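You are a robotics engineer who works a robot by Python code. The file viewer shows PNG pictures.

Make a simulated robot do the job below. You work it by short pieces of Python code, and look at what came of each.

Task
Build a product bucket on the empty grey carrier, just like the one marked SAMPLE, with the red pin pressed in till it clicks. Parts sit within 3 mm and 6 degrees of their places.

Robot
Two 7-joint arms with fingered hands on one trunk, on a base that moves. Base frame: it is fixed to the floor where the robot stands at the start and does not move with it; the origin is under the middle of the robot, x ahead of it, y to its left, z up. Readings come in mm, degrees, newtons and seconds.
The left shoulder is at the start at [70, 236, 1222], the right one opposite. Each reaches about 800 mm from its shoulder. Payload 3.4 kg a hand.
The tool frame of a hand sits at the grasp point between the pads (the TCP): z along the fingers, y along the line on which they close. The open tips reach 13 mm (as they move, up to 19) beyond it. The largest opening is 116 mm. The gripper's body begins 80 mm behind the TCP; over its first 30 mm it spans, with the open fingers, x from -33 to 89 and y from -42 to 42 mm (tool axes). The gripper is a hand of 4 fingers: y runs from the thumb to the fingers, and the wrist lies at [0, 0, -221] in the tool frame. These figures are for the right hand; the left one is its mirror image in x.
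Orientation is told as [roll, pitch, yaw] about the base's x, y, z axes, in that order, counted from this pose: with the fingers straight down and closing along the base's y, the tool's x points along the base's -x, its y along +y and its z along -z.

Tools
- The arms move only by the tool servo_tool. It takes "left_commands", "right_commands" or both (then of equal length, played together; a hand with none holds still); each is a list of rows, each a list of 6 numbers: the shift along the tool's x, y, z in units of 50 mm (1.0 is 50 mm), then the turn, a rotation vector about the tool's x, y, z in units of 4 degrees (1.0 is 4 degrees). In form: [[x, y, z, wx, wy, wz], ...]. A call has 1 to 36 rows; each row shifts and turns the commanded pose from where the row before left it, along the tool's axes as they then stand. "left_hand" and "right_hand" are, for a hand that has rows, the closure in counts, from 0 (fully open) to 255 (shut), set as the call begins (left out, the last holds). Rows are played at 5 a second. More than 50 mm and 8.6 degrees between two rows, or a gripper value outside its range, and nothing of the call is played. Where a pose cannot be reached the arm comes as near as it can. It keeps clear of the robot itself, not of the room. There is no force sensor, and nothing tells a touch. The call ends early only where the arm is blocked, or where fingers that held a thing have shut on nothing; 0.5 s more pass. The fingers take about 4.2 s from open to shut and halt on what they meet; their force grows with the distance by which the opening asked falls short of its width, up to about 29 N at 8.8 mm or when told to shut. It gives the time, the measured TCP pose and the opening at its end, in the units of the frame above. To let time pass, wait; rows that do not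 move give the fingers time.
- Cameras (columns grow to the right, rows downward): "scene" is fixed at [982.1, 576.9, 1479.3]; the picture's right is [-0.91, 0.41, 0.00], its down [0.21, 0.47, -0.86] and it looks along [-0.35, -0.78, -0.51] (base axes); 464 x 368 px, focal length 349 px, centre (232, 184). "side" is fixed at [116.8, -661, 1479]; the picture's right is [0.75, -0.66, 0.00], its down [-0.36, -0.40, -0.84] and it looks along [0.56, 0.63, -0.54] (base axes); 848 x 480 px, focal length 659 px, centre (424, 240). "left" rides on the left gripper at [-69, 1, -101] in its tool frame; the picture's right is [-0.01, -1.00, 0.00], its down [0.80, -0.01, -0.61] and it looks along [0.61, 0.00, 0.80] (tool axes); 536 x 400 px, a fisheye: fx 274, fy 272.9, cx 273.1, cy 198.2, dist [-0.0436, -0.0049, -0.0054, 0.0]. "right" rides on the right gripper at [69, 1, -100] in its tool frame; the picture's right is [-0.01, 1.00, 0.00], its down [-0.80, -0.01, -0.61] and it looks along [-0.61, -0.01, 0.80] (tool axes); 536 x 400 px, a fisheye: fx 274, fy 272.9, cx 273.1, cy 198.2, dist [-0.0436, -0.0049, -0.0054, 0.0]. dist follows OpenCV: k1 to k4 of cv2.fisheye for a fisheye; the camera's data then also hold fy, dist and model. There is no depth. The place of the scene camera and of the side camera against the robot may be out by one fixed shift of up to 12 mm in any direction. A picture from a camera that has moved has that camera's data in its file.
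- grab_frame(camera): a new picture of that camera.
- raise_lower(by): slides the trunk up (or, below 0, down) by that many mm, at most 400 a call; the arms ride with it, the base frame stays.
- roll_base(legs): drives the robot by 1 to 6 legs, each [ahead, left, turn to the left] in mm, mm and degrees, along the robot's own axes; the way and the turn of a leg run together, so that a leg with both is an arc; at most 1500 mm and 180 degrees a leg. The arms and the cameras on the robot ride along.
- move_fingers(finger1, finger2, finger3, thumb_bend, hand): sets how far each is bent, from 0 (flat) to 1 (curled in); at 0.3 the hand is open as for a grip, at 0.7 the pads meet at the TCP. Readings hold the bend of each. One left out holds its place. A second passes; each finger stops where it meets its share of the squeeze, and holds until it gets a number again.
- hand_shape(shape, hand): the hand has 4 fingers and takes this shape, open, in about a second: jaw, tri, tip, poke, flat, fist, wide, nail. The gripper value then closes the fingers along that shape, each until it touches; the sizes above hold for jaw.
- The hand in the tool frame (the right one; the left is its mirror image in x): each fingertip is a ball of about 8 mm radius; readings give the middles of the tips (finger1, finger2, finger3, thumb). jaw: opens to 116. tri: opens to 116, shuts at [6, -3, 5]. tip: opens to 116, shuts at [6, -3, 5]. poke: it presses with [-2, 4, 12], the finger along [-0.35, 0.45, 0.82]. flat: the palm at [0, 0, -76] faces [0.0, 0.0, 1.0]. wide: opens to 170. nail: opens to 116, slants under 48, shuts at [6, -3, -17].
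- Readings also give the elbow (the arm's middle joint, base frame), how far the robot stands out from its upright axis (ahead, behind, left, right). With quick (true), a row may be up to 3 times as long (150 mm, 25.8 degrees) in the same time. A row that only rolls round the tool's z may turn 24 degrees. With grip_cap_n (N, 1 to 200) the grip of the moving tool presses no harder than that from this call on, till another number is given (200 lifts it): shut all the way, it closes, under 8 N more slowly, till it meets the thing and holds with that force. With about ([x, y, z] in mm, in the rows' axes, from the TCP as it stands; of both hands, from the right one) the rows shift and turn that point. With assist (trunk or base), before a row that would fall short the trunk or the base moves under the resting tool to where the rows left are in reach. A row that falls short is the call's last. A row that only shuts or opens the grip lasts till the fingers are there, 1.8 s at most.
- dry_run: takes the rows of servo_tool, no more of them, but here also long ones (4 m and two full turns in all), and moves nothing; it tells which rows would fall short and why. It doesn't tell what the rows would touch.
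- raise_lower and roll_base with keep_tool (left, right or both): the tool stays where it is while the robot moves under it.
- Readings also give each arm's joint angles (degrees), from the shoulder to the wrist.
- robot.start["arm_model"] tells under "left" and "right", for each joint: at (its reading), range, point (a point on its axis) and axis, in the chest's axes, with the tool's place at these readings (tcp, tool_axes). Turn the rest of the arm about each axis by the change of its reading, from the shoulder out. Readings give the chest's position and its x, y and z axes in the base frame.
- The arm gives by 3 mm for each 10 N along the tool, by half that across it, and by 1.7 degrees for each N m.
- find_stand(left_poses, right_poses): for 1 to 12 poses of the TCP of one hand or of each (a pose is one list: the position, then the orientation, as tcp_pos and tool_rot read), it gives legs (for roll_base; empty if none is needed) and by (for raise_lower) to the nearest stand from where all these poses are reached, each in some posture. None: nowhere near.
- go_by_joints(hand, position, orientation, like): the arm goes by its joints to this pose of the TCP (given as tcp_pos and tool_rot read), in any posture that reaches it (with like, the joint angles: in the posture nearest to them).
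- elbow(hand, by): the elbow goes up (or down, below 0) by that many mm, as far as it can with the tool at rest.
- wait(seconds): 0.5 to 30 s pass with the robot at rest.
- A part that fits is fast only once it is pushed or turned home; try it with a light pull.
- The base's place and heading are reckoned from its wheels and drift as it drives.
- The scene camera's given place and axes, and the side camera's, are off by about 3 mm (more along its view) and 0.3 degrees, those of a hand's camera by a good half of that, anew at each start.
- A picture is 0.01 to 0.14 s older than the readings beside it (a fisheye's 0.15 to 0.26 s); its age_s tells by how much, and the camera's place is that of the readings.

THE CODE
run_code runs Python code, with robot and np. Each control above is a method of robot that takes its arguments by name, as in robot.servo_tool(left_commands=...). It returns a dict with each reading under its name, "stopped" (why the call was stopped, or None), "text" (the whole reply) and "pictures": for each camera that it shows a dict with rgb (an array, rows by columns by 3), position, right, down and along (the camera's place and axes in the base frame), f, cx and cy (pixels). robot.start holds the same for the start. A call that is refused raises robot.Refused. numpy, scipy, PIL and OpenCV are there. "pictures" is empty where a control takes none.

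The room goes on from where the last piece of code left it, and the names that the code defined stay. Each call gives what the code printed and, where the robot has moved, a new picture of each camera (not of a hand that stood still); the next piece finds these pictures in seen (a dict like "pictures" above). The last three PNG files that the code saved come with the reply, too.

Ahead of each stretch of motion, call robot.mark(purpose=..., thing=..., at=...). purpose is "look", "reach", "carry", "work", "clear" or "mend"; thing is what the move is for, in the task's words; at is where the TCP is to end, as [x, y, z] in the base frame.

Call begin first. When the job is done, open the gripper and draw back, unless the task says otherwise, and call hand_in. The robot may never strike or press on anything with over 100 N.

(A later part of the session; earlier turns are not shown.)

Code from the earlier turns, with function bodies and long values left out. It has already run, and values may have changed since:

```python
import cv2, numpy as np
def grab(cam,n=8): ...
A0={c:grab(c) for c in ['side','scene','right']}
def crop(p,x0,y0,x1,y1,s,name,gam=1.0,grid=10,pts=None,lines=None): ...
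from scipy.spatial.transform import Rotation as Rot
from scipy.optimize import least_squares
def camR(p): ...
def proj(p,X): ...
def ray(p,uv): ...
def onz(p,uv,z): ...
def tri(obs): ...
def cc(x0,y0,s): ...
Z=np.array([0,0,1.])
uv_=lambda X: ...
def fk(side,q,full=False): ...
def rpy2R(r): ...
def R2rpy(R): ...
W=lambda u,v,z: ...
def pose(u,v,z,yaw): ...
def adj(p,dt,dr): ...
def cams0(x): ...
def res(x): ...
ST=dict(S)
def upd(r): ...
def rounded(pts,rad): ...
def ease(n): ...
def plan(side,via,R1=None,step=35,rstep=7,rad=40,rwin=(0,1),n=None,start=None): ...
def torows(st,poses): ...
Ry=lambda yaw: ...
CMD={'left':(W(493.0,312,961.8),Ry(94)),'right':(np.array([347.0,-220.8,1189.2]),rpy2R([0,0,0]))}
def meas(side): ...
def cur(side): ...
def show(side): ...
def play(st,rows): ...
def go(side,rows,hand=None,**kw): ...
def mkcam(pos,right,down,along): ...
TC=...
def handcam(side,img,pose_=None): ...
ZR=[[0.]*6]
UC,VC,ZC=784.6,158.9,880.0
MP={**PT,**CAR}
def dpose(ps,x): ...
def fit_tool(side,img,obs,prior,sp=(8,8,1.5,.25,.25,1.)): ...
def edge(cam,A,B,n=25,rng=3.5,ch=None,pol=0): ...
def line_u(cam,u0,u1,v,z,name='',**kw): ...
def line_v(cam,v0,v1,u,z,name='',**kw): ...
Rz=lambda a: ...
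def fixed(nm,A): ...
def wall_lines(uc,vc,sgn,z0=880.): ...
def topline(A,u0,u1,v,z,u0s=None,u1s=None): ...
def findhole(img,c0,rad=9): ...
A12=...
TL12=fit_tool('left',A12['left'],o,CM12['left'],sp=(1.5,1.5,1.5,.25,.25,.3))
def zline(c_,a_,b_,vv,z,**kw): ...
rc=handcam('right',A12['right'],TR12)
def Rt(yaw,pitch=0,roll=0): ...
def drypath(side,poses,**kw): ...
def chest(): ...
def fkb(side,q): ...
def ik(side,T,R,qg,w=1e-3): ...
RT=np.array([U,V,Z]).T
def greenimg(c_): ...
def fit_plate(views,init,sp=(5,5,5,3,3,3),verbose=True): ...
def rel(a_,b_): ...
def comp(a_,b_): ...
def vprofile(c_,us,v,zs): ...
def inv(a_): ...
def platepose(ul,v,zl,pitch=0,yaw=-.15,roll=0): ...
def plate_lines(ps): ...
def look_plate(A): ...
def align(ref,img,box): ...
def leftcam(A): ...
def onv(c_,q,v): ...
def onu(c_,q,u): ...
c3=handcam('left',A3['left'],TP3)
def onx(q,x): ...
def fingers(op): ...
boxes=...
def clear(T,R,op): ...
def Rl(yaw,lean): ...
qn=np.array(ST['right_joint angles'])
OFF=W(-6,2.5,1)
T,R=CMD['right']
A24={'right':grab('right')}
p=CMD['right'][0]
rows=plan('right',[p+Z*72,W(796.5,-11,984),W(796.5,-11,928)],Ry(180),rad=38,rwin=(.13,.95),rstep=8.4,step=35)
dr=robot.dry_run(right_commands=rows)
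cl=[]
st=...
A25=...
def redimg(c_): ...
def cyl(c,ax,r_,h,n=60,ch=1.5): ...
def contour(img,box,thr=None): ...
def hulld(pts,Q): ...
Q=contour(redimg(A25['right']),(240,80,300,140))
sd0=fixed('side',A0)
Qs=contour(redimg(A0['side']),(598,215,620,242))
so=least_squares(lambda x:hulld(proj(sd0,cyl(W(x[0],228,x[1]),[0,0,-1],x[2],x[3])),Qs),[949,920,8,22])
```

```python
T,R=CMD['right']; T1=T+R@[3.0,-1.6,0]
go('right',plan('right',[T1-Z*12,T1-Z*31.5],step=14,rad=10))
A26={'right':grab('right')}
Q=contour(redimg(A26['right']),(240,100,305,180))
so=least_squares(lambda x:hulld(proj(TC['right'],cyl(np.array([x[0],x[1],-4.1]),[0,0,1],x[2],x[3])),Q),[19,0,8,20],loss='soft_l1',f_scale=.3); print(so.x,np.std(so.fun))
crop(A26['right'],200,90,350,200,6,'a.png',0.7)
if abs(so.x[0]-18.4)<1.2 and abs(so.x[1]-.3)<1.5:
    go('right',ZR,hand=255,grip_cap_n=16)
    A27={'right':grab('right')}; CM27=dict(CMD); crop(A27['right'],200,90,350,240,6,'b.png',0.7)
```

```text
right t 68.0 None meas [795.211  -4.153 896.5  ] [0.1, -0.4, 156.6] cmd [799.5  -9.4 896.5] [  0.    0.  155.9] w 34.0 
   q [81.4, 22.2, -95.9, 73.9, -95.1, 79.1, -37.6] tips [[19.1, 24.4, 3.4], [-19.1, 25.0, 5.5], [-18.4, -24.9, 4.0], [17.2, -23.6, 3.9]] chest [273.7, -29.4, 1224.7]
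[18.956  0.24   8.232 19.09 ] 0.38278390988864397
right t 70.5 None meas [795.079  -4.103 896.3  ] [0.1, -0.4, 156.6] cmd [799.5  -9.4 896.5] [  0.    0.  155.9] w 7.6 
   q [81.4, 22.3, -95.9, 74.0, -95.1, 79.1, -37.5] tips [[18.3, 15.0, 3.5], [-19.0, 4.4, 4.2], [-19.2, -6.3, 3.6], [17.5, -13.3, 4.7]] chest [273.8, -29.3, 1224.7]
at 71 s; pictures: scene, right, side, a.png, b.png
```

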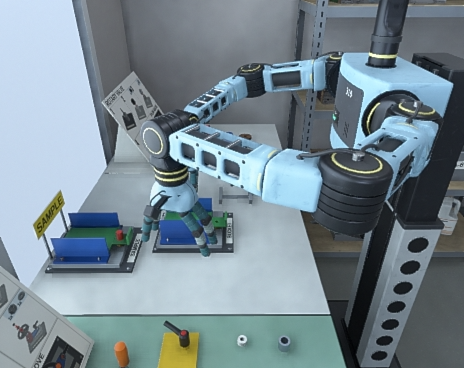

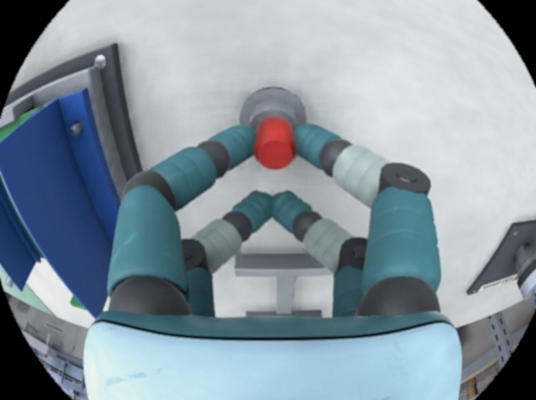

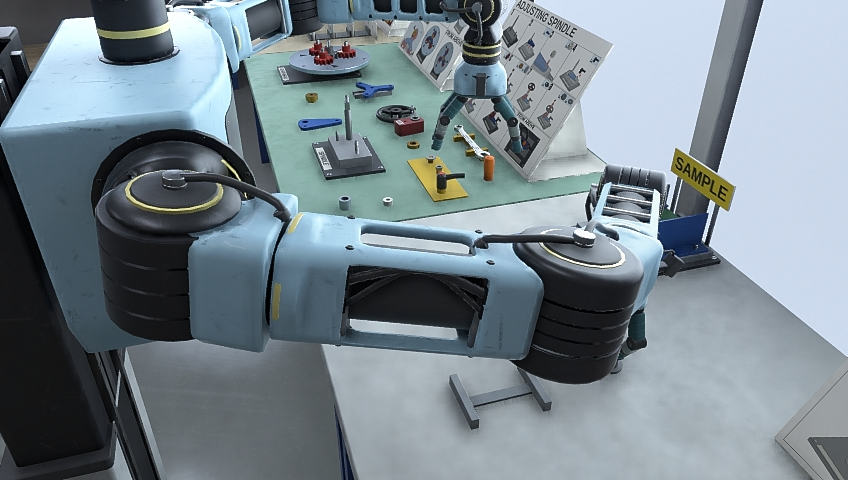

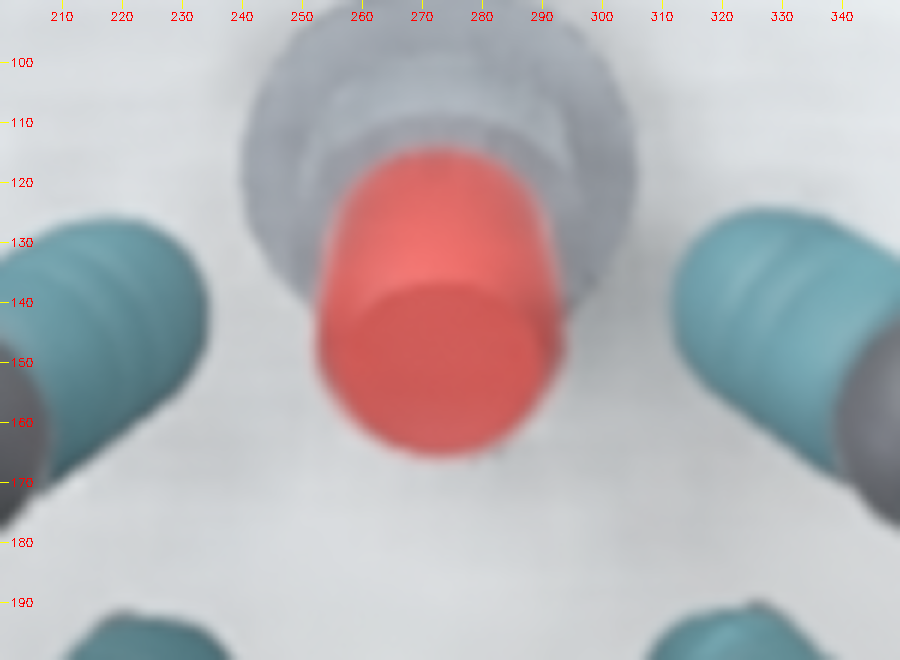

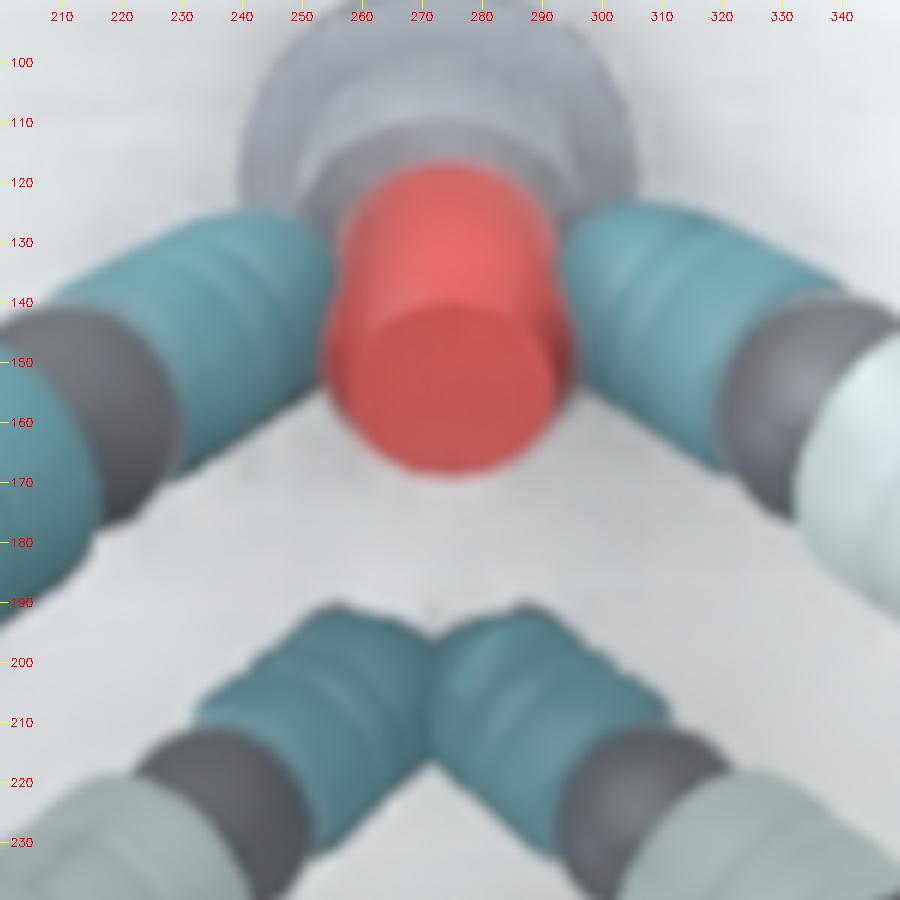

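```python
robot.mark(purpose='carry',thing='red pin, to the hole in the green plate',at=[float(x) for x in W(691,159.5,920)+OFF])
T,R=CMD['right']
go('right',torows(CMD['right'],[(T+Z*z_,R) for z_ in (3,9,17,25)]))
A28={'right':grab('right',4)}; crop(A28['right'],200,70,350,200,6,'a.png',0.7)
def pinfit(img,ztop=-5):
    Q=contour(redimg(img),(240,100,310,185))
    so=least_squares(lambda x:hulld(proj(TC['right'],cyl(np.array([x[0],x[1],ztop]),[0,x[4],1],x[2],x[3])),Q),[19,0,8,20,0],loss='soft_l1',f_scale=.3); print('pin',so.x,np.std(so.fun),Q.min(0),Q.max(0)); return so.x
xa=pinfit(A27['right']); xb=pinfit(A28['right'])
if np.abs(xa-xb)[:2].max()<1.2 and abs(xa[3]-xb[3])<3:
    p=CMD['right'][0]
    rows=plan('right',[np.r_[p[:2],995],W(691,159.5,995),W(691,159.5,949)],rad=30,step=32)
    dr=robot.dry_run(right_commands=rows); print(len(rows),dr['text'])
    st=CMD['right']; cl=[]
    for w in rows:
        for j in range(4):
            st=play(st,[np.array(w)/4]); tip=uv_(st[0]+st[1]@[18.5,0,36])+[-4.5,-1,1]
            cl.append(min(min(clear(st[0]+W(-4.5,-1,1),st[1],14).values()),min(np.linalg.norm(tip-np.clip(tip,lo,hi))-3 for lo,hi in boxes.values())))
    print(min(cl))
    if 'every row is in reach' in dr['text'] and min(cl)>5:
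        go('right',rows)
        A29={c_:grab(c_) for c_ in ['right','side','left','scene']}; CM29=dict(CMD); pinfit(A29['right'])
        crop(A29['right'],200,70,350,220,7,'b.png',0.7)
        crop(A29['left'],245,245,325,325,11,'c.png',0.7)
```

```text
right t 71.8 None meas [795.089  -3.879 921.5  ] [0.1, -0.3, 156.6] cmd [799.5  -9.4 921.5] [  0.    0.  155.9] w 7.7 
   q [83.6, 23.0, -94.7, 75.6, -93.9, 81.6, -37.1] tips [[18.3, 15.0, 3.5], [-19.0, 4.4, 4.2], [-19.2, -6.3, 3.6], [17.5, -13.3, 4.7]] chest [273.7, -29.3, 1224.7]
pin [17.5    0.745  8.013 21.693  0.012] 0.39877869143122446 [254.062 116.688] [293.688 168.812]
pin [16.76   1.374  7.912 23.746 -0.011] 0.4903362145511912 [255.188 116.938] [294.562 169.938]
12 every row is in reach
right fingertips at the last pose, as now bent (base frame): [[703.0, -152.0, 946.0], [673.0, -126.0, 946.0], [677.0, -117.0, 946.0], [713.0, -126.0, 946.0]]
13.30000000000041
right t 74.8 None meas [684.711 164.749 949.4  ] [0.2, -0.4, 156.6] cmd [691.  159.5 949. ] [  0.    0.  155.9] w 7.7 
   q [85.8, 2.1, -94.2, 81.5, -93.4, 85.1, -10.4] tips [[18.3, 15.0, 3.5], [-19.0, 4.4, 4.2], [-19.2, -6.3, 3.6], [18.3, -11.5, 3.4]] chest [274.2, -27.9, 1222.4]
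pin [16.808  1.46   7.934 22.797 -0.019] 0.5556631218780337 [255.188 117.312] [295.062 169.938]
at 75 s; pictures: scene, right, side, a.png, b.png, c.png
```

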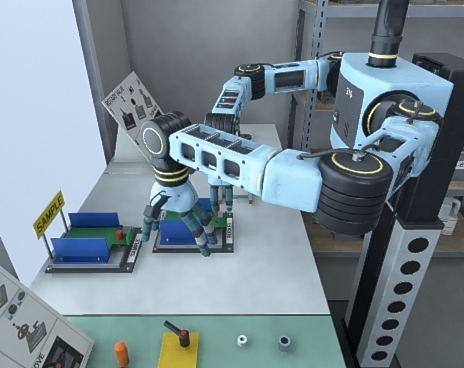

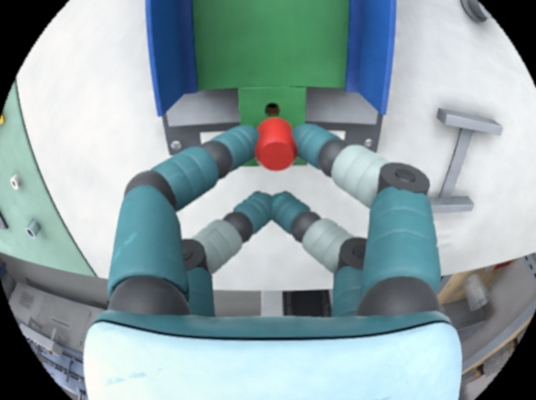

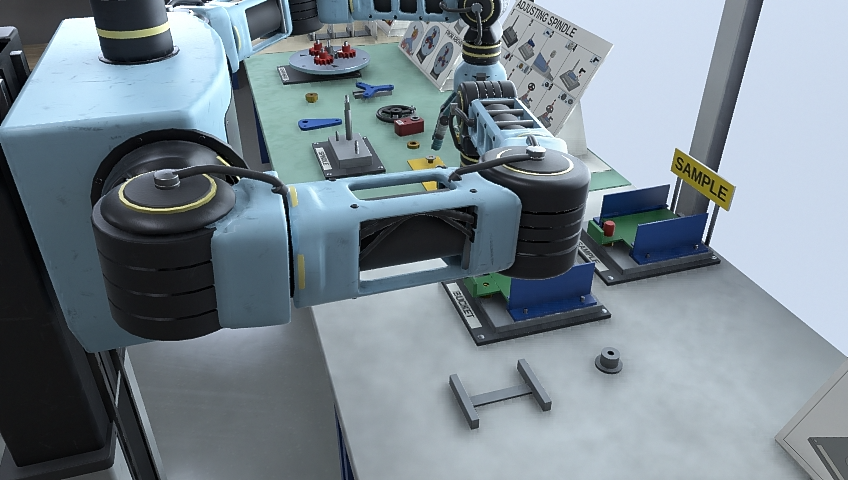

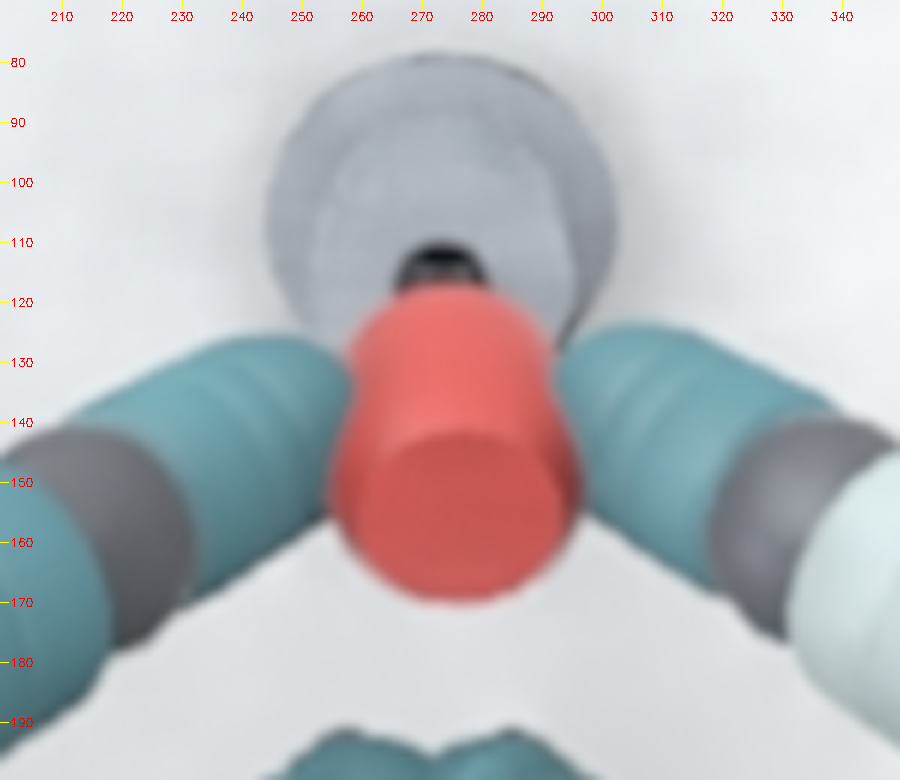

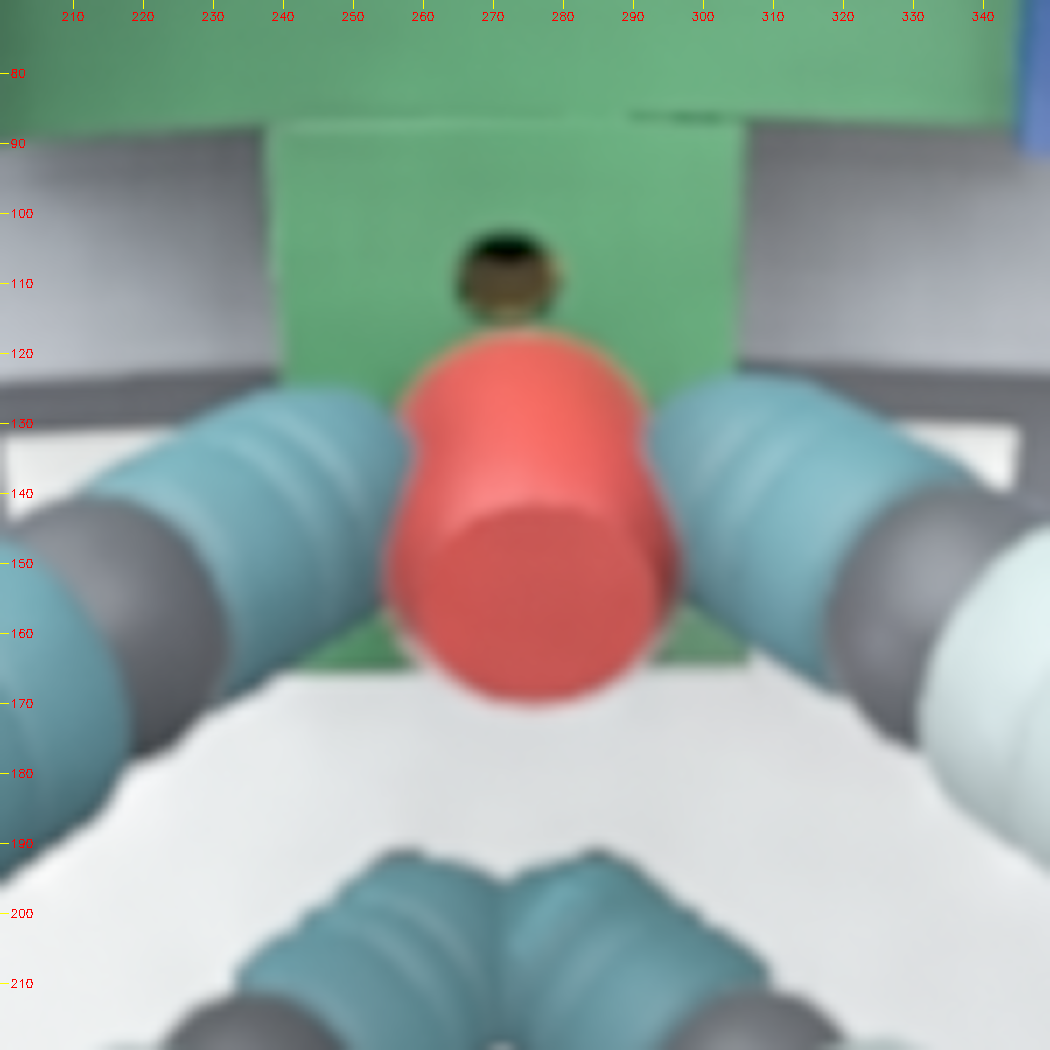

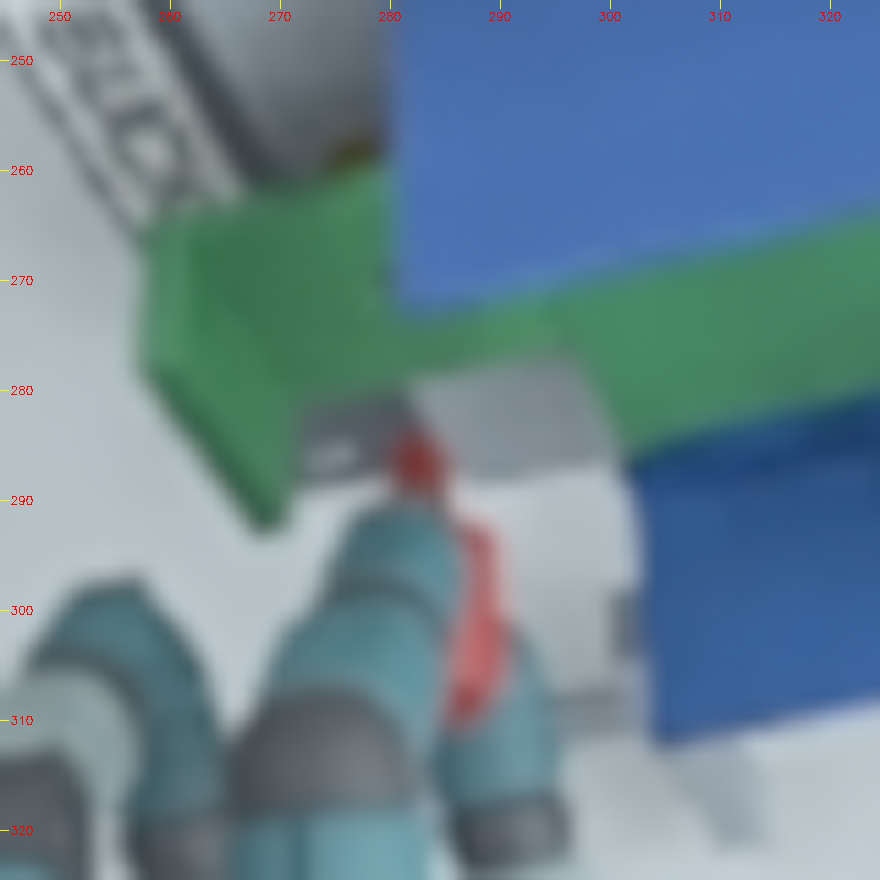

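```python
kk=cc(200,70,7)
hole=onz(TC['right'],kk(508,281),52.7); print('hole',hole,'tab outer',onz(TC['right'],kk(700,664),32.6),onz(TC['right'],kk(350,671),32.6))
print('neck',onz(TC['right'],kk(273,250),52.7),onz(TC['right'],kk(742,250),52.7))
print('holder hole in A28',onz(TC['right'],cc(200,70,6)(442,285),41))
A=A29; sh=align(A12['left'],A['left'],(225,205,272,245)); print(sh)
lc29=handcam('left',A['left'],TL12); lc29['cx']+=sh[0][0]; lc29['cy']+=sh[0][1]
kl=cc(245,245,11)
print('tip',onv(lc29,kl(413,443),158.2),'shaft',onv(lc29,kl(418,490),158.1))
T29=W(704.9,VC,897.5)-CMD['right'][1]@hole
pin_c=lambda z:T29+CMD['right'][1]@np.array([17.6,1.4-.02*z,z])
Ls=[]
for z0,h_,r_ in [(-5,20,8),(15,14,3)]:
    pts=proj(lc29,cyl(pin_c(z0),[0,0,-1],r_,h_)); from scipy.spatial import ConvexHull; hv=ConvexHull(pts).vertices; Ls.append(pts[np.r_[hv,hv[0]]])
crop(lc29,260,260,310,320,16,'a.png',0.7,lines=Ls,pts=proj(lc29,[W(704.9,VC,897.5),W(677.2,VC+20,917.6),W(677.2,VC-20,917.6)]))
crop(A29['right'],255,95,290,125,28,'b.png',0.5,grid=5)
crop(A29['scene'],195,185,245,235,18,'c.png',0.7)
```

```text
hole [16.786 -0.157 52.7  ] tab outer [-9.564 15.295 32.6  ] [ -9.996 -13.287  32.6  ]
neck [ 20.143 -19.893  52.7  ] [19.753 19.542 52.7  ]
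holder hole in A28 [16.321  0.489 41.   ]
(array([-0.387, -0.185], dtype=float32), 0.9609739463192376)
tip [704.769 158.2   921.755] shaft [705.202 158.1   928.69 ]
at 75 s; pictures: a.png, b.png, c.png
```

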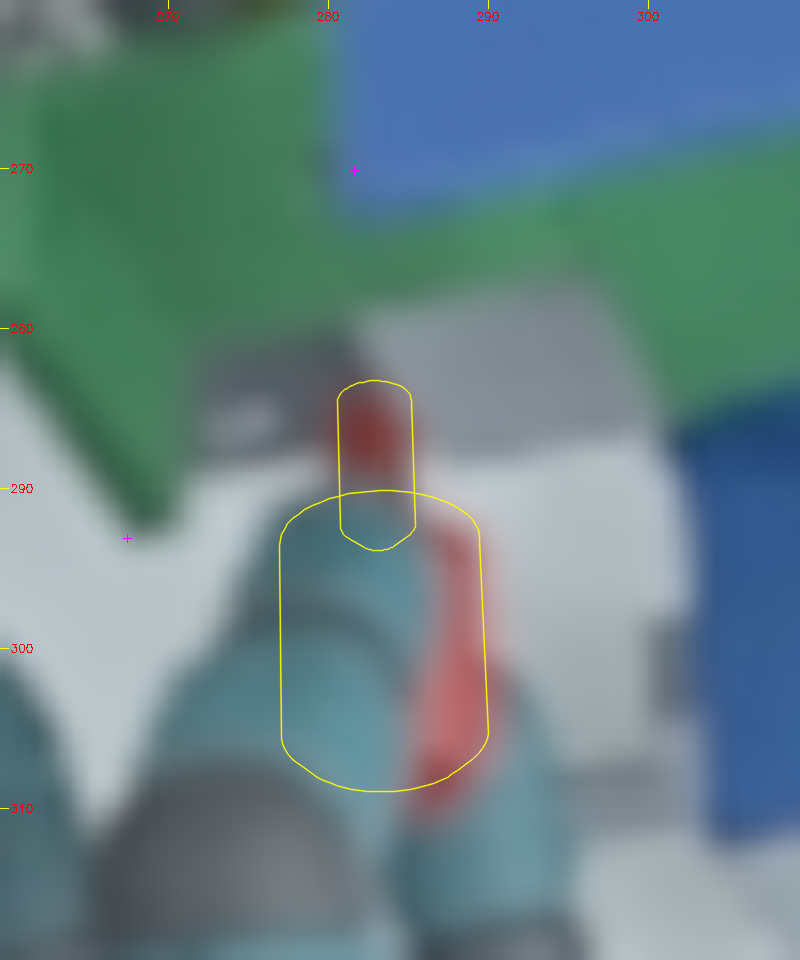

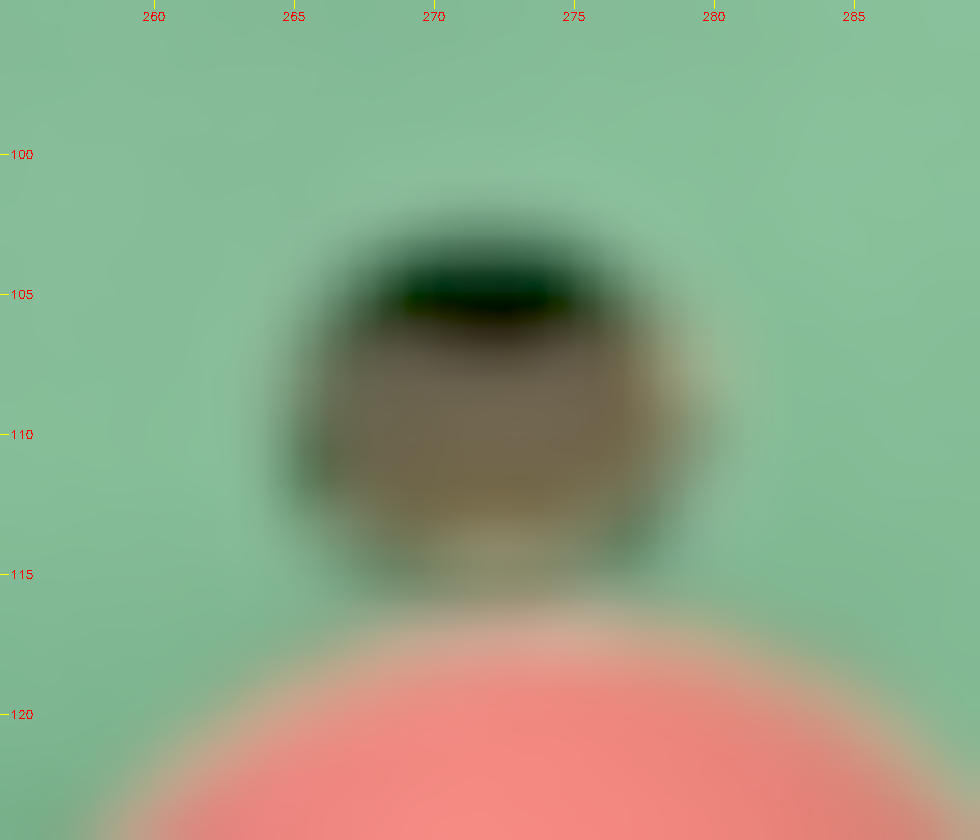

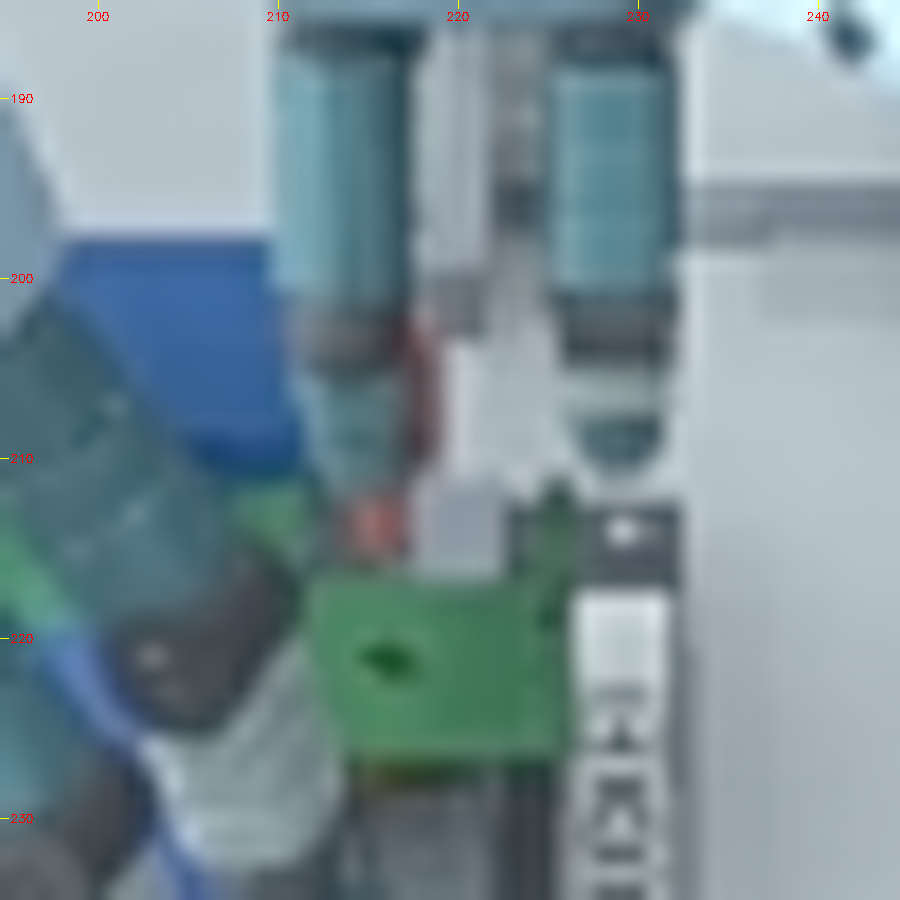

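```python
T,R=CMD['right']; T1=T+R@[-.4,-1.1,0]
go('right',torows(CMD['right'],[((T+T1)/2-Z*3,R)]+[(T1-Z*z_,R) for z_ in (10,17,22,25.5,28,29.5)]))
def look_pin():
    A={c_:grab(c_) for c_ in ['right','side','left','scene']}; A['cmd']=CMD['right']; pinfit(A['right'])
    crop(A['right'],190,80,360,240,6,'a.png',0.7)
    crop(A['left'],245,245,325,325,9,'b.png',0.7)
    crop(A['side'],450,265,520,315,12,'c.png',0.7)
    f=greenimg(A['right'])['f32'][:,:,0]; return A
A30=look_pin()
```

```text
right t 76.4 None meas [683.582 165.559 922.6  ] [-0.1, -0.1, 156.7] cmd [690.6 160.6 919.5] [  0.    0.  155.9] w 7.8 
   q [83.4, 1.4, -96.4, 80.1, -95.5, 82.4, -10.7] tips [[18.3, 15.0, 3.5], [-19.0, 4.4, 4.2], [-19.2, -6.3, 3.6], [18.3, -11.5, 3.4]] chest [272.7, -28.5, 1223.2]
pin [16.299  1.573  7.845 23.338 -0.021] 0.5636580786558905 [255.938 118.188] [295.312 170.938]
at 76 s; pictures: scene, right, side, a.png, b.png, c.png
```

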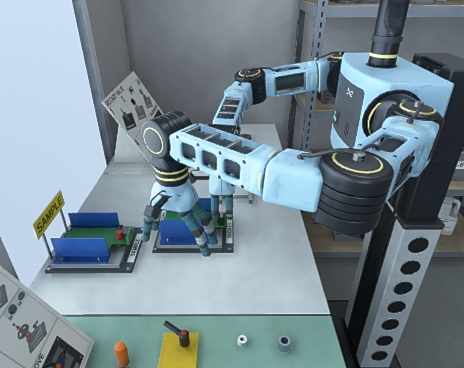

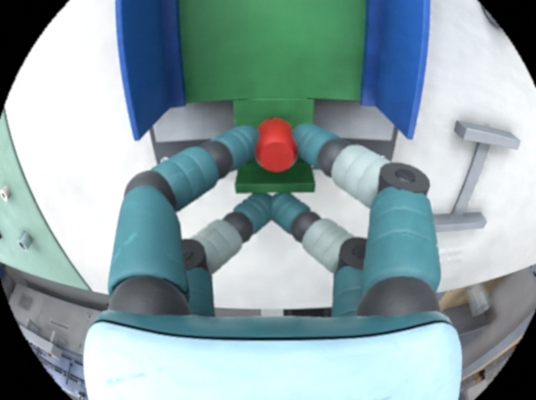

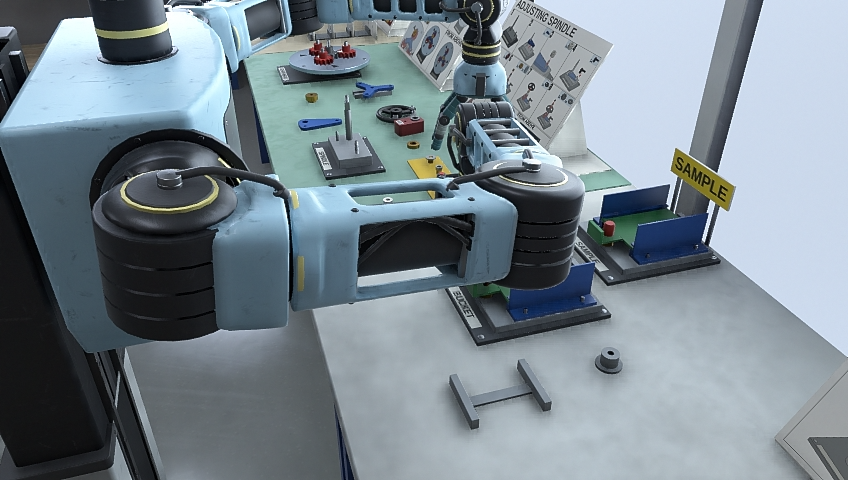

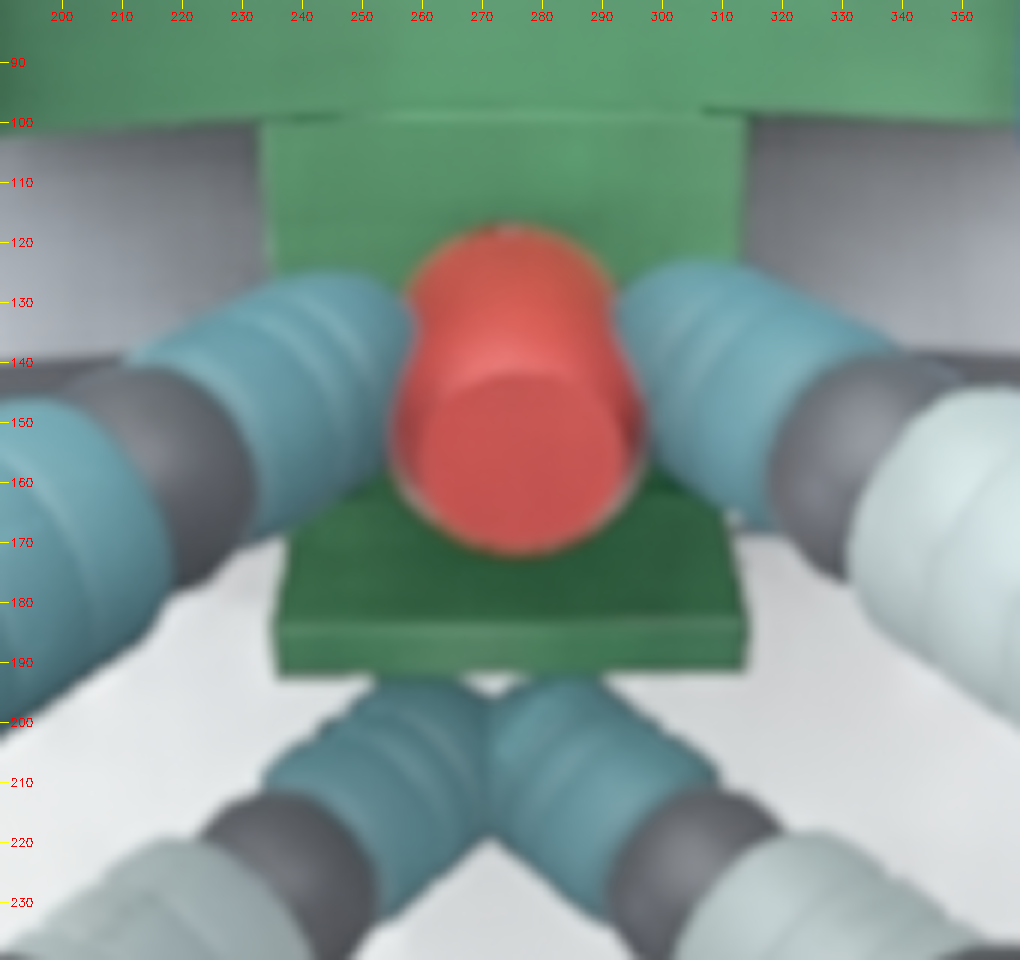

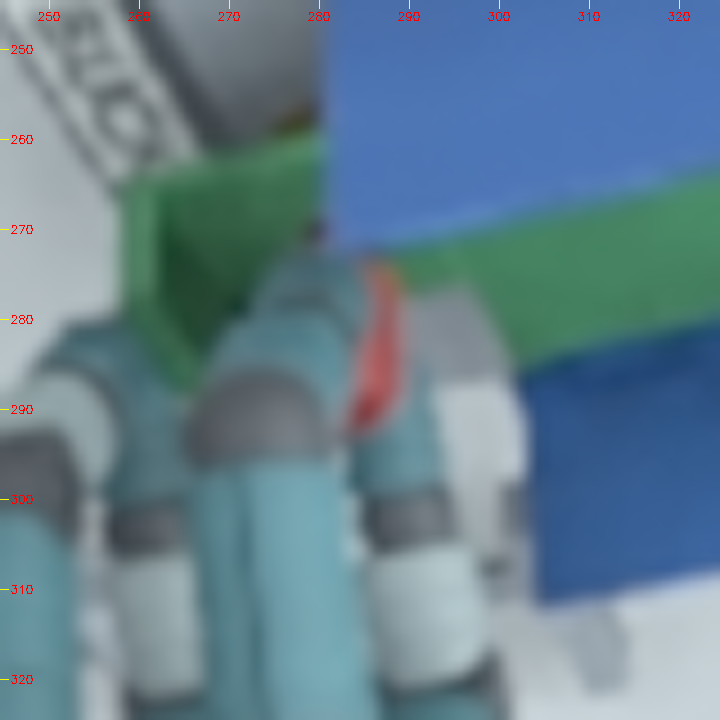

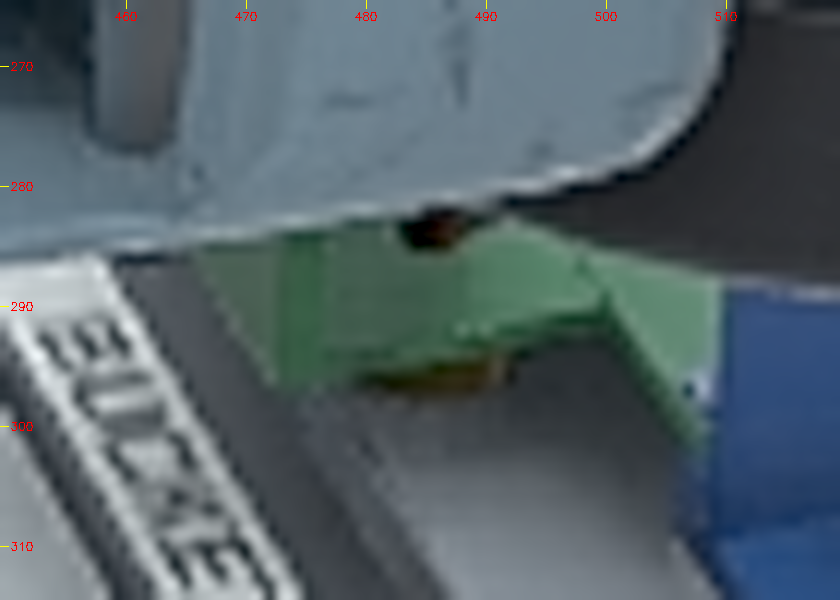

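```python
SEG_P=[((-27.5,-17,20),(-27.5,-11,20),5),((-27.5,11,20),(-27.5,17,20),5),((14,20,0),(6,20,0),6),((14,-20,0),(6,-20,0),6),((15,24,0),(15,38,0),8),((15,-24,0),(15,-38,0),8)]
def plate_in_tool(img,z0):
    ps=(W(688,VC,897.5+z0),Ry(180)); c_=handcam('right',img,ps)
    p=fit_plate([(c_,SEG_P)],(W(704.9,VC,897.5),RT),sp=(5,5,5,.01,.01,1),verbose=False); return rel(ps,p)[0]
print(plate_in_tool(A29['right'],52.7),plate_in_tool(A30['right'],26))
def leftpin(A):
    sh=align(A12['left'],A['left'],(225,205,272,245))[0]; c_=handcam('left',A['left'],TL12); c_['cx']+=sh[0]; c_['cy']+=sh[1]
    rr=redimg(A['left'])[262:320,270:300]; yy,xx=np.nonzero(rr>30); m=yy>=yy.max()-1
    col=rr[:,int(round(xx[m].mean()))]; i=yy.max(); i=np.nonzero(col>30)[0].max(); y=i+(col[i]-30)/(col[i]-col[i+1])
    return onv(c_,(xx[m].mean()+270,y+262),VC-7),sh
print(leftpin(A29),leftpin(A30))
crop(A29['side'],470,272,505,300,24,'a.png',0.6,grid=5)
crop(A30['side'],470,272,505,300,24,'b.png',0.6,grid=5)
crop(A30['scene'],195,185,245,235,16,'c.png',0.7)
```

```text
[15.95  -0.297 55.319] [16.346  0.728 28.331]
(array([708.769, 151.9  , 957.963]), array([-0.387, -0.185], dtype=float32)) (array([706.425, 151.9  , 930.009]), array([-0.012, -0.388], dtype=float32))
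at 76 s; pictures: a.png, b.png, c.png
```

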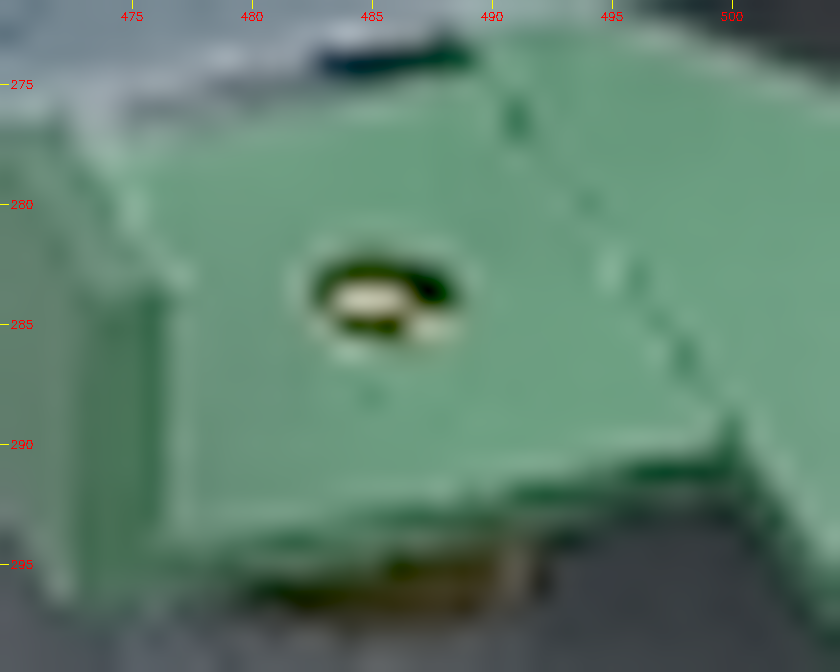

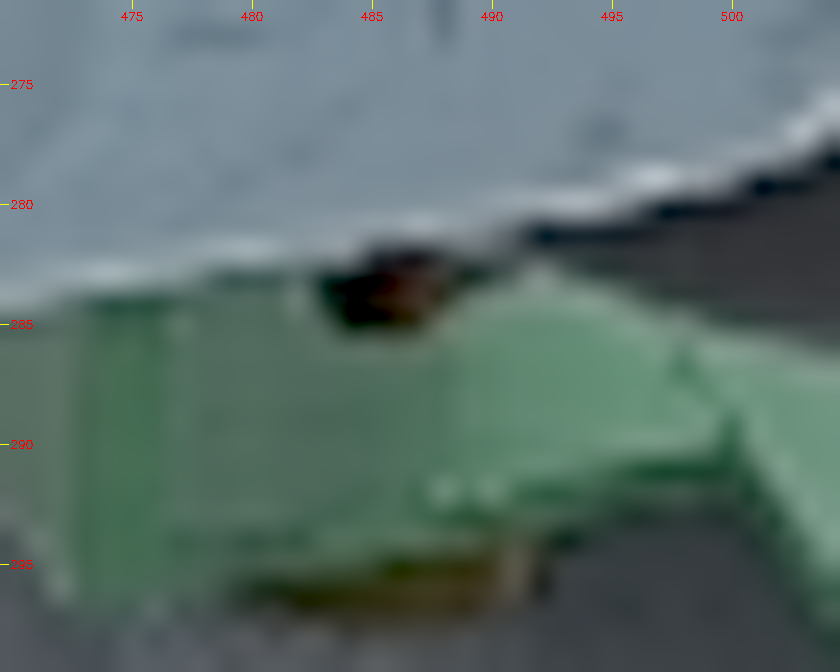

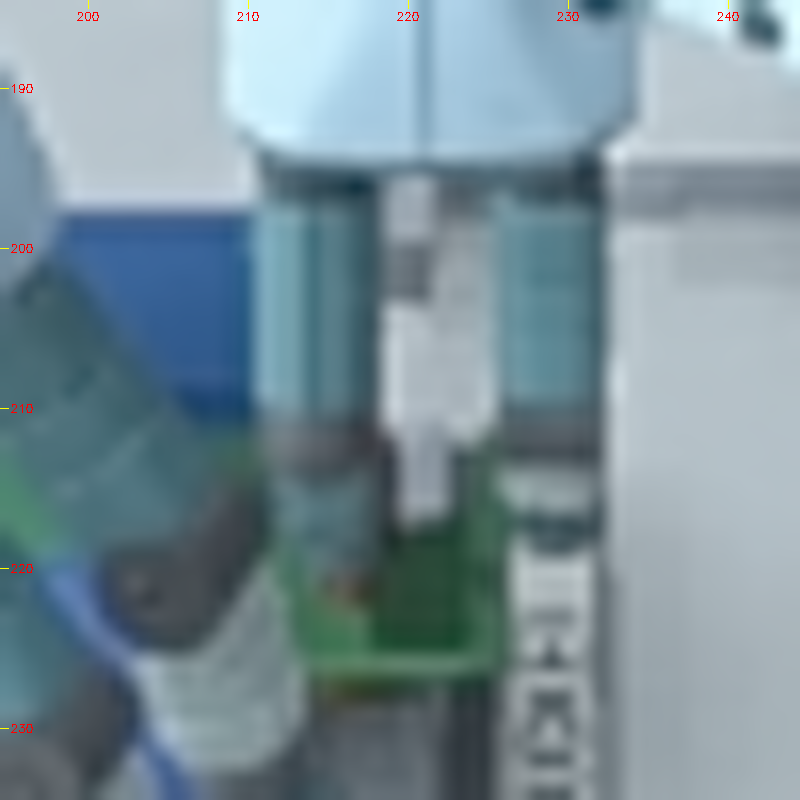

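```python
for A,z0,rp in [(A29,54,[0.2,-0.4]),(A30,27,[-.1,-.1])]:
    ps=(W(688,VC,897.5+z0),rpy2R(rp+[155.9])); c_=handcam('right',A['right'],ps); g_=greenimg(c_)
    print('---')
    if A is A29:
        line_u(c_,663,688,VC+84.5,867.5,'baseL',rng=3,ch=[1,1,1]); line_u(c_,663,688,VC-84.5,867.5,'baseR',rng=3,ch=[1,1,1])
        print('hole',uv_(onz(c_,kk(508,281),897.5))-[0,VC,0])
    line_u(c_,694,706,VC+75,880.6,'carL',rng=3,ch=[1,1,1]); line_u(c_,694,706,VC-75,880.6,'carR',rng=3,ch=[1,1,1])
    line_v(c_,VC+45,VC+70,690,880.6,'carFrontL',rng=4,ch=[1,1,1]); line_v(c_,VC-70,VC-45,690,880.6,'carFrontR',rng=4,ch=[1,1,1])
    line_u(g_,708,718,VC+20,897.5,'neckL',rng=3); line_u(g_,708,718,VC-20,897.5,'neckR',rng=3)
    line_v(g_,VC+23,VC+40,720,897.5,'frontL',rng=4); line_v(g_,VC-40,VC-23,720,897.5,'frontR',rng=4)
    Q=contour(redimg(A['right']),(240,100,310,185)); Q=Q[(Q[:,1]<127)|(Q[:,1]>146)]
    for zt in (-4.1,-5.5):
        so=least_squares(lambda x:hulld(proj(TC['right'],cyl(np.array([x[0],x[1],zt]),[x[3],x[4],1],x[2],19.3)),Q),[19,0,8,0,0],loss='soft_l1',f_scale=.3); x=so.x
        print('pin',x,'tip',uv_(ps[0]+ps[1]@(np.array([x[0],x[1],zt])+35*np.array([x[3],x[4],1])))-[0,VC,0])
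print('--- A3'); line_v(c3,VC-72,VC-50,690,880.6,'carFront',rng=3,ch=[1,1,1])
print('--- side'); line_v(sd0,VC-72,VC-20,690,880.6,'carFront',rng=2,ch=[1,1,1]); line_v(sd0,VC+30,VC+72,690,880.6,'carFront',rng=2,ch=[1,1,1])
print('--- scene'); sc0=fixed('scene',A0); line_v(sc0,VC-72,VC+72,690,880.6,'carFront',rng=2,ch=[1,1,1],n=60)
print('--- A12'); line_v(rc,VC-20,VC+70,690,880.6,'carFront',rng=2,ch=[1,1,1],pol=1);line_v(rc,VC-20,VC+70,690,880.6,'carFront',rng=2,ch=[1,1,1],pol=-1)
for nm,c_,box in [('side',sd0,(472,276,498,304)),('scene',sc0,(208,215,224,233)),('A12',rc,(424,122,448,148))]:
    f=c_['f32']; Q=contour(f[:,:,0]-f[:,:,2]+12,box)
    so=least_squares(lambda x:hulld(proj(c_,cyl(W(x[0],VC+x[1],894.5),[0,0,-1],x[2],14,ch=.01)),Q),[705,0,12]); print(nm,'bush',so.x,np.std(so.fun))
```

```text
---
baseL v-VC at mid 83.89  angle -0.13  rms 0.06
baseR v-VC at mid -83.42  angle 0.03  rms 0.04
hole [704.008  -0.023 897.5  ]
carL v-VC at mid 77.27  angle -2.78  rms 1.84
carR v-VC at mid -75.91  angle 14.21  rms 1.49
carFrontL u at mid 689.83  angle -0.34  rms 0.02
carFrontR u at mid 689.89  angle 0.19  rms 0.02
neckL v-VC at mid 19.99  angle -0.06  rms 0.05
neckR v-VC at mid -19.68  angle -0.74  rms 0.03
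frontL u at mid 718.82  angle -0.12  rms 0.02
frontR u at mid 719.08  angle 0.41  rms 0.02
pin [16.     1.38   8.171  0.09  -0.025] tip [706.921  -0.612 920.469]
pin [16.793  1.373  8.05   0.08  -0.025] tip [707.382  -0.616 921.866]
---
carL v-VC at mid 74.42  angle -24.53  rms 1.04
carR v-VC at mid -74.44  angle 26.95  rms 1.85
carFrontL u at mid 690.60  angle -0.15  rms 0.04
carFrontR u at mid 690.69  angle 0.09  rms 0.03
neckL v-VC at mid 19.22  angle 0.19  rms 0.04
neckR v-VC at mid -20.48  angle -0.22  rms 0.04
frontL u at mid 719.51  angle -0.13  rms 0.03
frontR u at mid 719.86  angle 0.12  rms 0.01
pin [15.3    1.546  8.049  0.118 -0.033] tip [707.382  -0.354 893.565]
pin [16.112  1.533  7.93   0.107 -0.031] tip [707.802  -0.381 894.965]
--- A3
carFront u at mid 690.26  angle 0.21  rms 0.03
--- side
carFront u at mid 690.00  angle -0.12  rms 0.06
carFront u at mid 690.15  angle -0.06  rms 0.38
--- scene
carFront u at mid 689.84  angle -0.26  rms 0.36
--- A12
carFront u at mid 696.27  angle -0.06  rms 0.72
carFront u at mid 689.64  angle 0.07  rms 1.09
side bush [705.279   1.912   9.682] 0.3843293565036764
scene bush [704.915   0.324   8.714] 0.2354569336054775
A12 bush [705.551   2.495   9.692] 0.3374073803448969
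at 76 s; pictures: none, as the robot has not moved
```

```python
robot.mark(purpose='work',thing='red pin, pressed into the bush till it clicks',at=[float(x) for x in W(684,165.5,913)])
T,R=CMD['right']
go('right',torows(CMD['right'],[(T+W(*d),R) for d in [(-.3,0,2.2),(-1.1,-.1,3.2),(-1.1,-.1,2),(-1.1,-.1,-.5),(-1.1,-.1,-3)]]))
A31=look_pin(); print(plate_in_tool(A31['right'],25),leftpin(A31))
```

```text
right t 77.8 None meas [684.399 163.733 920.2  ] [0.0, -0.1, 156.7] cmd [689.5 160.5 916.5] [  0.    0.  155.9] w 7.9 
   q [83.1, 1.4, -96.6, 80.2, -95.7, 82.1, -10.6] tips [[18.3, 15.0, 3.5], [-19.0, 4.4, 4.2], [-19.2, -6.3, 3.6], [17.6, -12.6, 4.9]] chest [273.2, -28.5, 1223.1]
pin [16.137  1.171  7.845 24.106 -0.016] 0.5711078605843687 [254.938 117.938] [294.312 171.188]
[16.944  0.702 26.548] (array([705.033, 151.9  , 929.159]), array([ 0.022, -0.387], dtype=float32))
at 78 s; pictures: scene, right, side, a.png, b.png, c.png
```

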